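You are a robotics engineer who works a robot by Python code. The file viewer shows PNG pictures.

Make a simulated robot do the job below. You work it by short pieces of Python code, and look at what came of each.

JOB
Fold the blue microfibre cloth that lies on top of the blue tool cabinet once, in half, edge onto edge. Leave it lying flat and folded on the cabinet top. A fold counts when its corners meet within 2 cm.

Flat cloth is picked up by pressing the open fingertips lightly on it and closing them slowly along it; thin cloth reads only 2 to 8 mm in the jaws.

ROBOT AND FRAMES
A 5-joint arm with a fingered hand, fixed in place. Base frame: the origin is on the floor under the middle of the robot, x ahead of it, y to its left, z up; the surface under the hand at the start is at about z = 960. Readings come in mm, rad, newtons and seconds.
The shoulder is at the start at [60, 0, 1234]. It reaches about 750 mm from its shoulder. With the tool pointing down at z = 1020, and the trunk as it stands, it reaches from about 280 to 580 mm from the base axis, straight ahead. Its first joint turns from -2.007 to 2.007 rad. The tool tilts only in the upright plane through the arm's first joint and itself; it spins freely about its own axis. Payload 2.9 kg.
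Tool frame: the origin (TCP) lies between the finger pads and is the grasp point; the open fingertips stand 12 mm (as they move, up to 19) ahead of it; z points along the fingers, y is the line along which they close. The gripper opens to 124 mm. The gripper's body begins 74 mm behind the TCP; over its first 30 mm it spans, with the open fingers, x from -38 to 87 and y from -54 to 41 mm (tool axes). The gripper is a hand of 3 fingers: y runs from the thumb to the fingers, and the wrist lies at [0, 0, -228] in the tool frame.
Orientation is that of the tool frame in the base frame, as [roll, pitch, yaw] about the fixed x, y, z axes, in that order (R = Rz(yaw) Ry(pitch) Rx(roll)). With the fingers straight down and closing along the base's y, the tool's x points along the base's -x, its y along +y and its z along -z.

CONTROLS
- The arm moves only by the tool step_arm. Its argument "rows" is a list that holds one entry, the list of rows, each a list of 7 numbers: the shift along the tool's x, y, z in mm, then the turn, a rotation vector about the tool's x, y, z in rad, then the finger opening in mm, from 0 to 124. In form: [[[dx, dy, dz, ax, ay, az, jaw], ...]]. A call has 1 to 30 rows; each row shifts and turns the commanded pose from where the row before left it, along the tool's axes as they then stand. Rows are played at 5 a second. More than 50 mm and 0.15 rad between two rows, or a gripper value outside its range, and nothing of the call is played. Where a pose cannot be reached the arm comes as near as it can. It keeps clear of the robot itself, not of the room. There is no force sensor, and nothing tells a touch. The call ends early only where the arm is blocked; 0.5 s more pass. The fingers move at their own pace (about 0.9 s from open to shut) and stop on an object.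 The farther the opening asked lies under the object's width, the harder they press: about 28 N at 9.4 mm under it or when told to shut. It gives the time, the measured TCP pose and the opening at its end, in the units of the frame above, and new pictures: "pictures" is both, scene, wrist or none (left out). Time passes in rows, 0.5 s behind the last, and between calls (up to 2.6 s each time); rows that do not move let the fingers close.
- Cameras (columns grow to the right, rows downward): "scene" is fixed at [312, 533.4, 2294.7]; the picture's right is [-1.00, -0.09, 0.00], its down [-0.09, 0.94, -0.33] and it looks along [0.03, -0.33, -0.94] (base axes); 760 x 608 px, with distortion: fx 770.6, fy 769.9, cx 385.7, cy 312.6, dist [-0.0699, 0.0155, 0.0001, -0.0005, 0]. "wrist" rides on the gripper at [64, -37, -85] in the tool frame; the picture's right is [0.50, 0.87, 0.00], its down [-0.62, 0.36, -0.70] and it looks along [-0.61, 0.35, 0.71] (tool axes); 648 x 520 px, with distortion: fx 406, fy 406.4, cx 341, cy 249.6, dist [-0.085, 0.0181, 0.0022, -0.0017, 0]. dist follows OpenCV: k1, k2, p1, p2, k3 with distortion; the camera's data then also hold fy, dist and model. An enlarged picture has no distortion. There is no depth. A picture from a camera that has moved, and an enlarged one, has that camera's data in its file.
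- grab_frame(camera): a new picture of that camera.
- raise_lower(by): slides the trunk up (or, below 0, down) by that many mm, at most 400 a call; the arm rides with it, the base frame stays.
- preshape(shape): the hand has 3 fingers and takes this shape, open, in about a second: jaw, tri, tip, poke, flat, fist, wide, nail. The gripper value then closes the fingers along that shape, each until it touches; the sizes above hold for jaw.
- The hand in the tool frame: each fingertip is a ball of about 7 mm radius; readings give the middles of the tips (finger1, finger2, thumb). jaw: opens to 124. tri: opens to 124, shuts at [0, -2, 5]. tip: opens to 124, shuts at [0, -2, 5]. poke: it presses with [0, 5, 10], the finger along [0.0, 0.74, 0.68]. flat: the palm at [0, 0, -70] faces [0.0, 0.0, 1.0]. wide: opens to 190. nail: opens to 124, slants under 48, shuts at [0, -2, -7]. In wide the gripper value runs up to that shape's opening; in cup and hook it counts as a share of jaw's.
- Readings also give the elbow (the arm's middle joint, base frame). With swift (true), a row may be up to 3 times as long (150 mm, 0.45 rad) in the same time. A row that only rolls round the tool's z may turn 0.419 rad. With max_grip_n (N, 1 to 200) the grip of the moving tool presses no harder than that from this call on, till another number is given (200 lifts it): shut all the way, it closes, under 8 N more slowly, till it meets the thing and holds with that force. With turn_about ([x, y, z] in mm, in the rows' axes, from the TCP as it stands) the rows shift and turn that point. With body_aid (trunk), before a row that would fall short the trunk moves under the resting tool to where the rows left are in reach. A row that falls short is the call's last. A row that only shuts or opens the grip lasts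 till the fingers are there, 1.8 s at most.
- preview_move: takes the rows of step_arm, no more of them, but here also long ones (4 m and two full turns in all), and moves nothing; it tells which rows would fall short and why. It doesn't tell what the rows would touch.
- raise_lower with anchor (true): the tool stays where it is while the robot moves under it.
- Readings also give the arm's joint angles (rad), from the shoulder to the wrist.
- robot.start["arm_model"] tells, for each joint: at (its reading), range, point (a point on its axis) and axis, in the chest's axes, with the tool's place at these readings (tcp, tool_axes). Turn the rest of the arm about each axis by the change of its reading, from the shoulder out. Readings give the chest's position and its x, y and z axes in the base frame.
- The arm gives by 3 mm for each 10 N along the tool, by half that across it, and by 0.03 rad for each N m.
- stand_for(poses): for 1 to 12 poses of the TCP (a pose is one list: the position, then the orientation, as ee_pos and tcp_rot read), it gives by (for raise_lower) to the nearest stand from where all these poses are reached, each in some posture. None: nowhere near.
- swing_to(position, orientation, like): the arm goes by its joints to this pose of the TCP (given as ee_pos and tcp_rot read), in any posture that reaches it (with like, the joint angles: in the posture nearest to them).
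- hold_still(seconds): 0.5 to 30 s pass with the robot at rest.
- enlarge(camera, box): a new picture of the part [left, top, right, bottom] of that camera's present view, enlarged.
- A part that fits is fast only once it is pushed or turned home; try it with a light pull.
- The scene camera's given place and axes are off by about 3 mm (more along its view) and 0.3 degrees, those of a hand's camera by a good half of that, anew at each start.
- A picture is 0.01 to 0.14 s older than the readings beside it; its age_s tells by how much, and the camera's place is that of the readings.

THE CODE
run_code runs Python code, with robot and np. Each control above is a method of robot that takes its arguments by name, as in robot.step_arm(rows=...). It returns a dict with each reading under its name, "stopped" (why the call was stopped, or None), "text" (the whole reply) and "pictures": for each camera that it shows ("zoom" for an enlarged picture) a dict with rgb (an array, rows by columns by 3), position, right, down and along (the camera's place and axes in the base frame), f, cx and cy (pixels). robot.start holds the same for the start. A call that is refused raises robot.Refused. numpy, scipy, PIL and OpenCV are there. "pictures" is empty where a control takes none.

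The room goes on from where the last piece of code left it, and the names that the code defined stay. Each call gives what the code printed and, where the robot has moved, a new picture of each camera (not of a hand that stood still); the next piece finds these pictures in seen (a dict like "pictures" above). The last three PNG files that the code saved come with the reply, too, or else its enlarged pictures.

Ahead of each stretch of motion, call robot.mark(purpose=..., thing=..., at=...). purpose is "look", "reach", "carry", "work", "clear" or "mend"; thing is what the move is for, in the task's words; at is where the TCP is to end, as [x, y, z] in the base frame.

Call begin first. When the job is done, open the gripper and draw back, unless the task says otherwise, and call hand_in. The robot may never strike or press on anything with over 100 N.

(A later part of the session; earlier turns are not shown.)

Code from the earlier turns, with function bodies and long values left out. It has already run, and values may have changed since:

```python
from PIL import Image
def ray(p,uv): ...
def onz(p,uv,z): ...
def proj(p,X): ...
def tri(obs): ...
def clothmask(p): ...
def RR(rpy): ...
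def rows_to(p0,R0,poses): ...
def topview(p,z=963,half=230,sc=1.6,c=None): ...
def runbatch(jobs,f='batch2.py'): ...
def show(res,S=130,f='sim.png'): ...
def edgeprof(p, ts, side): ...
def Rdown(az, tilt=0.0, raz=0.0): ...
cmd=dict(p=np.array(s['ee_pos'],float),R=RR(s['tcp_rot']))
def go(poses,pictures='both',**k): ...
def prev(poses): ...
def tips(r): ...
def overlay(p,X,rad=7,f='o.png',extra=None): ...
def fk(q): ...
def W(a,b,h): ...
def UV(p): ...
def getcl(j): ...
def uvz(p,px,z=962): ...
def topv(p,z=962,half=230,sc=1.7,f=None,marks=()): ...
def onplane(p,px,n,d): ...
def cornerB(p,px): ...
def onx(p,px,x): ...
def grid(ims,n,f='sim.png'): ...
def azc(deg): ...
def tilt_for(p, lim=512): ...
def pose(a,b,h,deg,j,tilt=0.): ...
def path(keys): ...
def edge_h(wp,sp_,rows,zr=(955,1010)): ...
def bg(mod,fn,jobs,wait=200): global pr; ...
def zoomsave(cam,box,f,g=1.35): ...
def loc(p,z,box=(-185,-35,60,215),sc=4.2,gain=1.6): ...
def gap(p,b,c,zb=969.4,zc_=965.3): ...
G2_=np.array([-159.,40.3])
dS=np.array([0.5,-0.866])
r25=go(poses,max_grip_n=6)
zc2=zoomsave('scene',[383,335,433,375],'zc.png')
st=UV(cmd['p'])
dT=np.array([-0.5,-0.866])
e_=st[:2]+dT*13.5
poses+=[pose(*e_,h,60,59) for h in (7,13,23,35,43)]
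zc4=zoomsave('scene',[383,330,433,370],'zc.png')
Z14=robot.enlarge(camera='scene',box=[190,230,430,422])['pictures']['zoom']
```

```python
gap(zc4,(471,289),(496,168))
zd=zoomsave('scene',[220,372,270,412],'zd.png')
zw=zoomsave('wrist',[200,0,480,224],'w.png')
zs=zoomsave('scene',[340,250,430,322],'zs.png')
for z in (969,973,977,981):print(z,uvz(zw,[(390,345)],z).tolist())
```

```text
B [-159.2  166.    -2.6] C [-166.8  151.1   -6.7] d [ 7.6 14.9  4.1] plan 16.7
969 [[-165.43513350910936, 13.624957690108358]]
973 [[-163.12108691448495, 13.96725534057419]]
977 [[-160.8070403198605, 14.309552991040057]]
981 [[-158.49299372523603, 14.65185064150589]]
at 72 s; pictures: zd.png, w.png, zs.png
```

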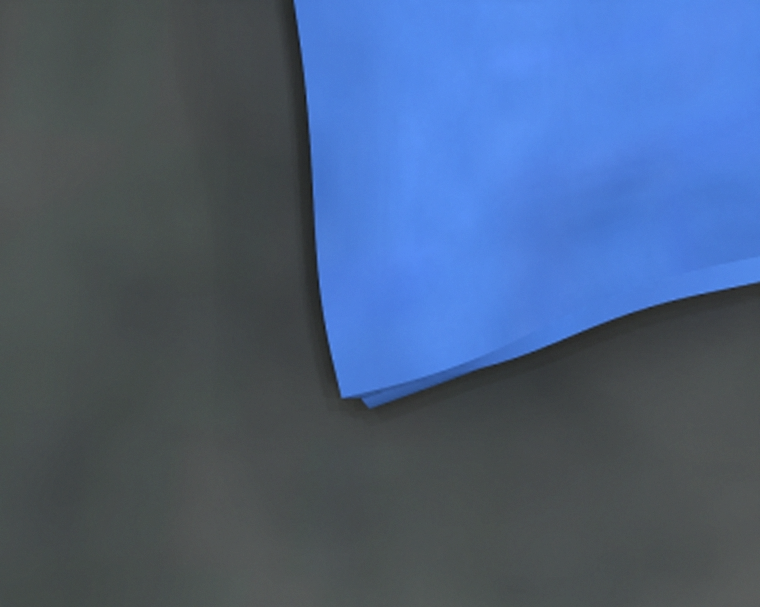

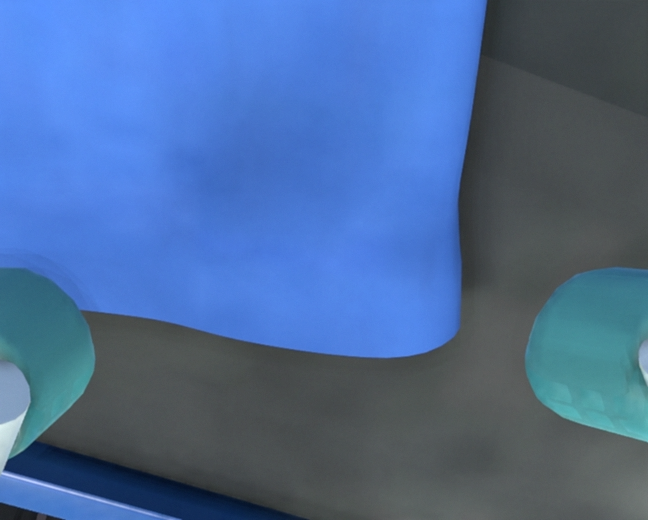

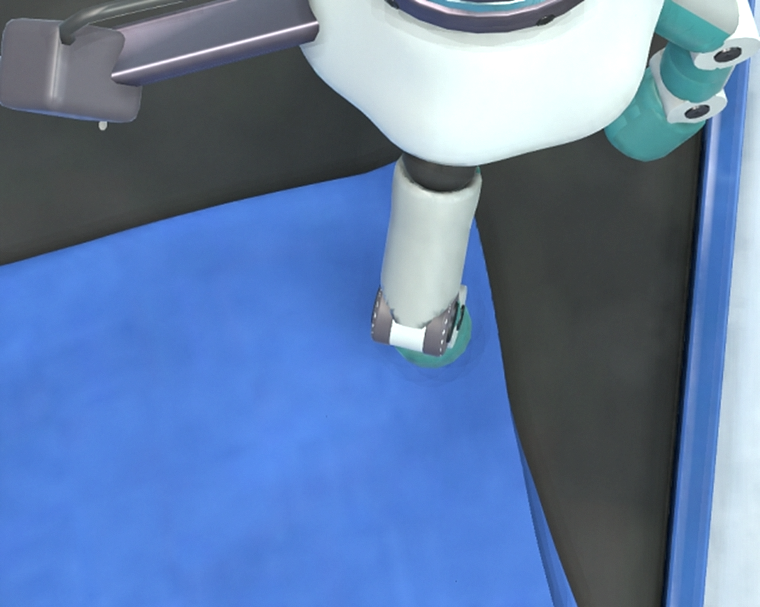

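```python
p0_=cmd['p'].copy();pe=np.array([385.,-70.,1150.]);n=7;f=(1-np.cos(np.linspace(0,np.pi,n+1)[1:]))/2
poses=[(p0_+(pe-p0_)*t,cmd['R'],float(min(124,59+13*(k+1)))) for k,t in enumerate(f)]
prev(poses)
robot.mark(purpose='clear',thing='folded blue microfibre cloth',at=[float(x) for x in pe])
r27=go(poses,max_grip_n=200)
zc5=robot.enlarge(camera='scene',box=[383,330,433,370])['pictures']['zoom']
robot.hold_still(seconds=5)
zc6=robot.enlarge(camera='scene',box=[383,330,433,370])['pictures']['zoom']
Image.fromarray(np.clip(np.hstack([z_['rgb'][100:360,330:560] for z_ in (zc4,zc5,zc6)])*1.35,0,255).astype(np.uint8)).resize((1380,520),Image.LANCZOS).save('zc.png')
Z15=zoomsave('scene',[205,245,435,425],'zs.png',1.15)
```

```text
every row is in reach
fingertips at the last pose, as now bent (base frame): [[413.0, -94.0, 1146.0], [352.0, -84.0, 1146.0], [391.0, -35.0, 1145.0]]
time_s: 73.6
ee_pos: [385.8, -70.9, 1152.0]
tcp_rot: [-3.141, -0.002, -0.154]
gripper_width: 123.8
shape: jaw
fingertips: [[59.9, 34.0, 5.1], [-58.8, 33.5, 4.7], [0.1, -68.5, 5.0]]
joint angles: [0.216, 0.365, 0.0, 1.883, 0.0, 0.894, 1.51]
elbow: [192.1, -27.5, 1499.0]
joints allow a turn about the tool's z of: [1.396, -4.363]
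trunk travel left (down, up): [-775.0, 215.0]
chest position: [0.1, 1.2, 1234.0]
chest axes: [[1.0, 0.0, -0.0004], [0.0, 1.0, -0.0008], [0.0004, 0.0008, 1.0]]
stopped None cmd [ 385.  -70. 1150.] diff [ 0.8 -0.9  2. ]
at 79 s; pictures: scene, wrist, zc.png, zs.png
```

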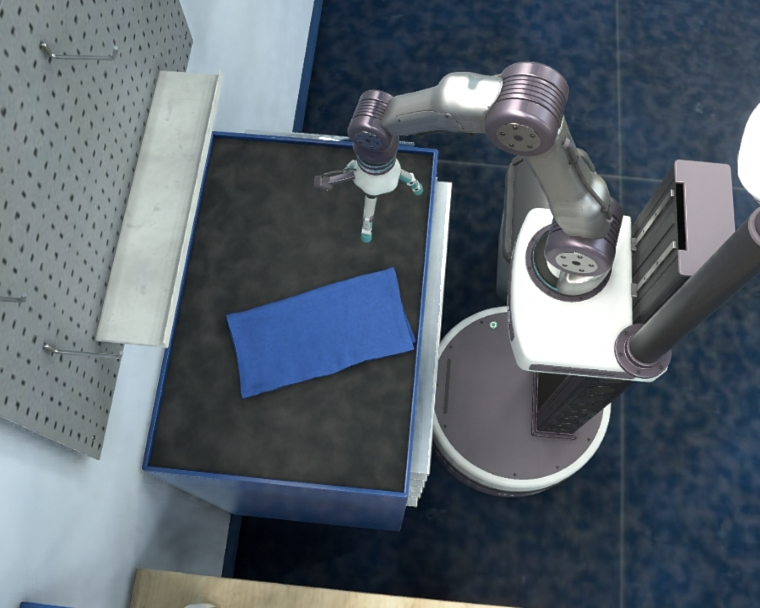

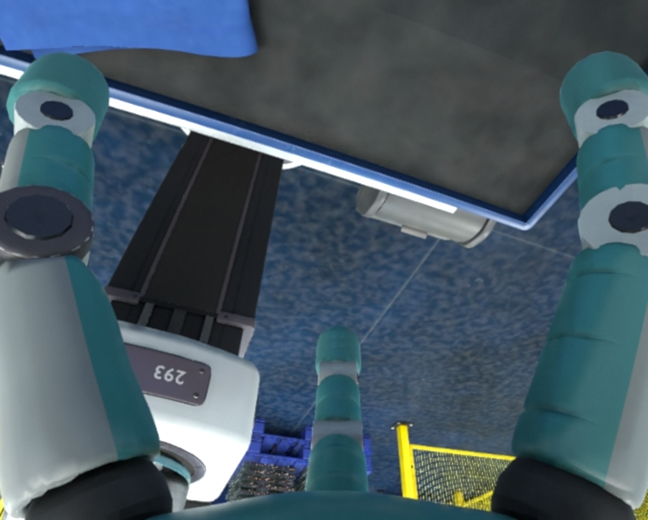

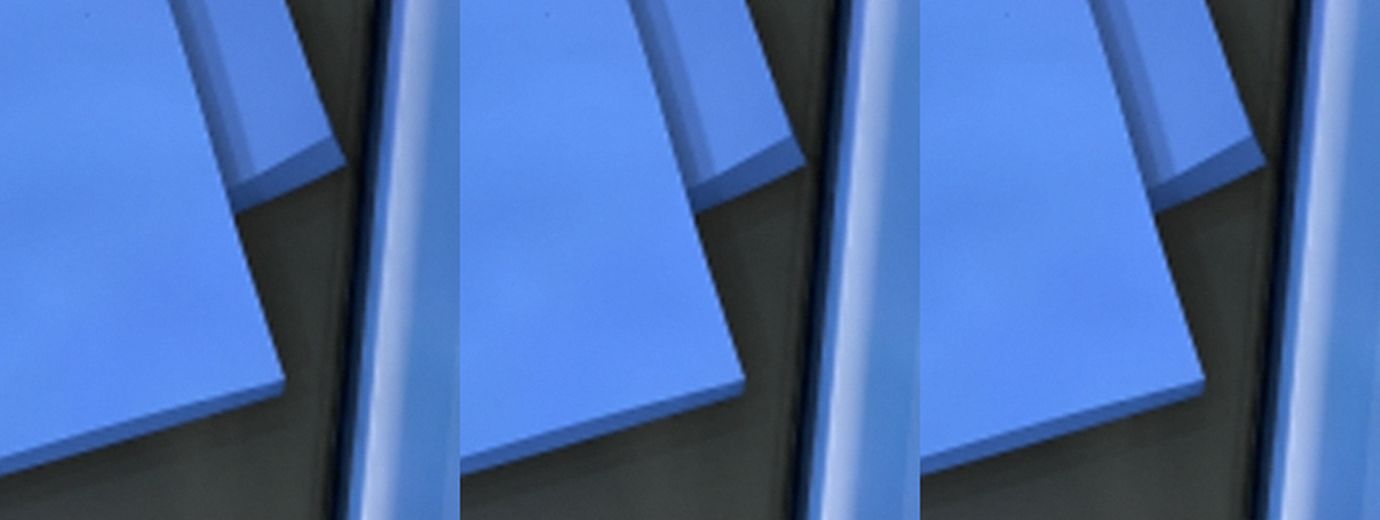

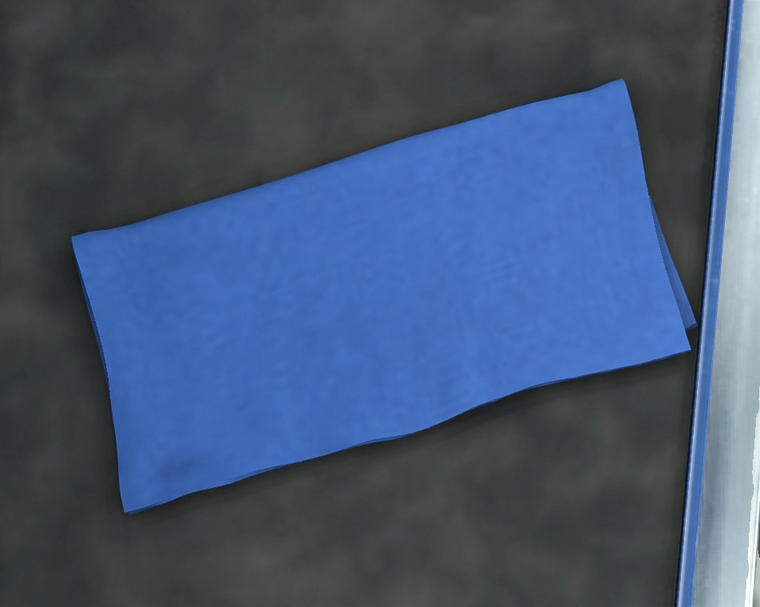

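```python
zw=zoomsave('wrist',[0,10,90,82],'w.png',1.2)
for z in (967,970,973,976):print('B',z,proj(zw,onz(zc6,[(471,289)],z))[0])
for z in (962,965,968,971):print('C',z,proj(zw,onz(zc6,[(496,168)],z))[0])
```

```text
B 967 [118.  300.2]
B 970 [ 89.1 306.3]
B 973 [ 59.6 312.6]
B 976 [ 29.6 318.9]
C 962 [337.2 364.4]
C 965 [310.9 370.8]
C 968 [284.2 377.2]
C 971 [257.  383.8]
at 79 s; pictures: w.png
```

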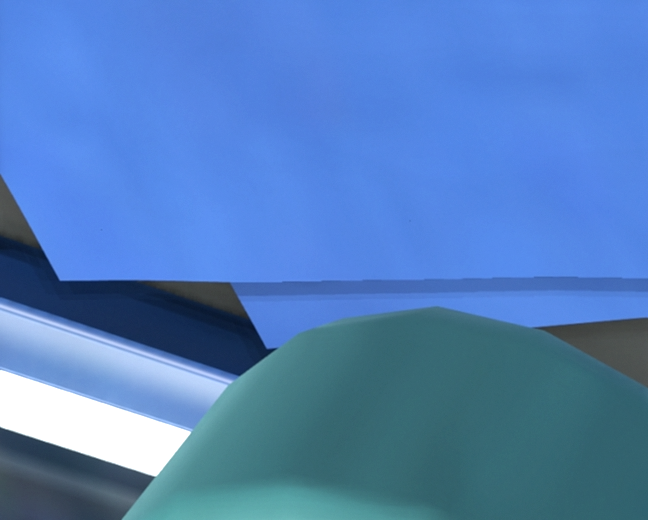

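```python
Bx,e1=tri([(zw,(59,280)),(zc6,(471,289))]);Cx,e2=tri([(zw,(267,348)),(zc6,(496,168))])
print(Bx,Cx,e1,e2,np.linalg.norm(Bx-Cx),np.linalg.norm((Bx-Cx)[:2]))
```

```text
[300.1 130.4 971.1] [298.3 114.1 967.8] [np.float64(1.3068816360313453), np.float64(1.3068816360313391)] [np.float64(1.381930312345764), np.float64(1.3819303123458144)] 16.71644266471429 16.388441577277607
at 79 s; pictures: none, as the robot has not moved
```

Request:
hand_in()

```text
Handed in.
```

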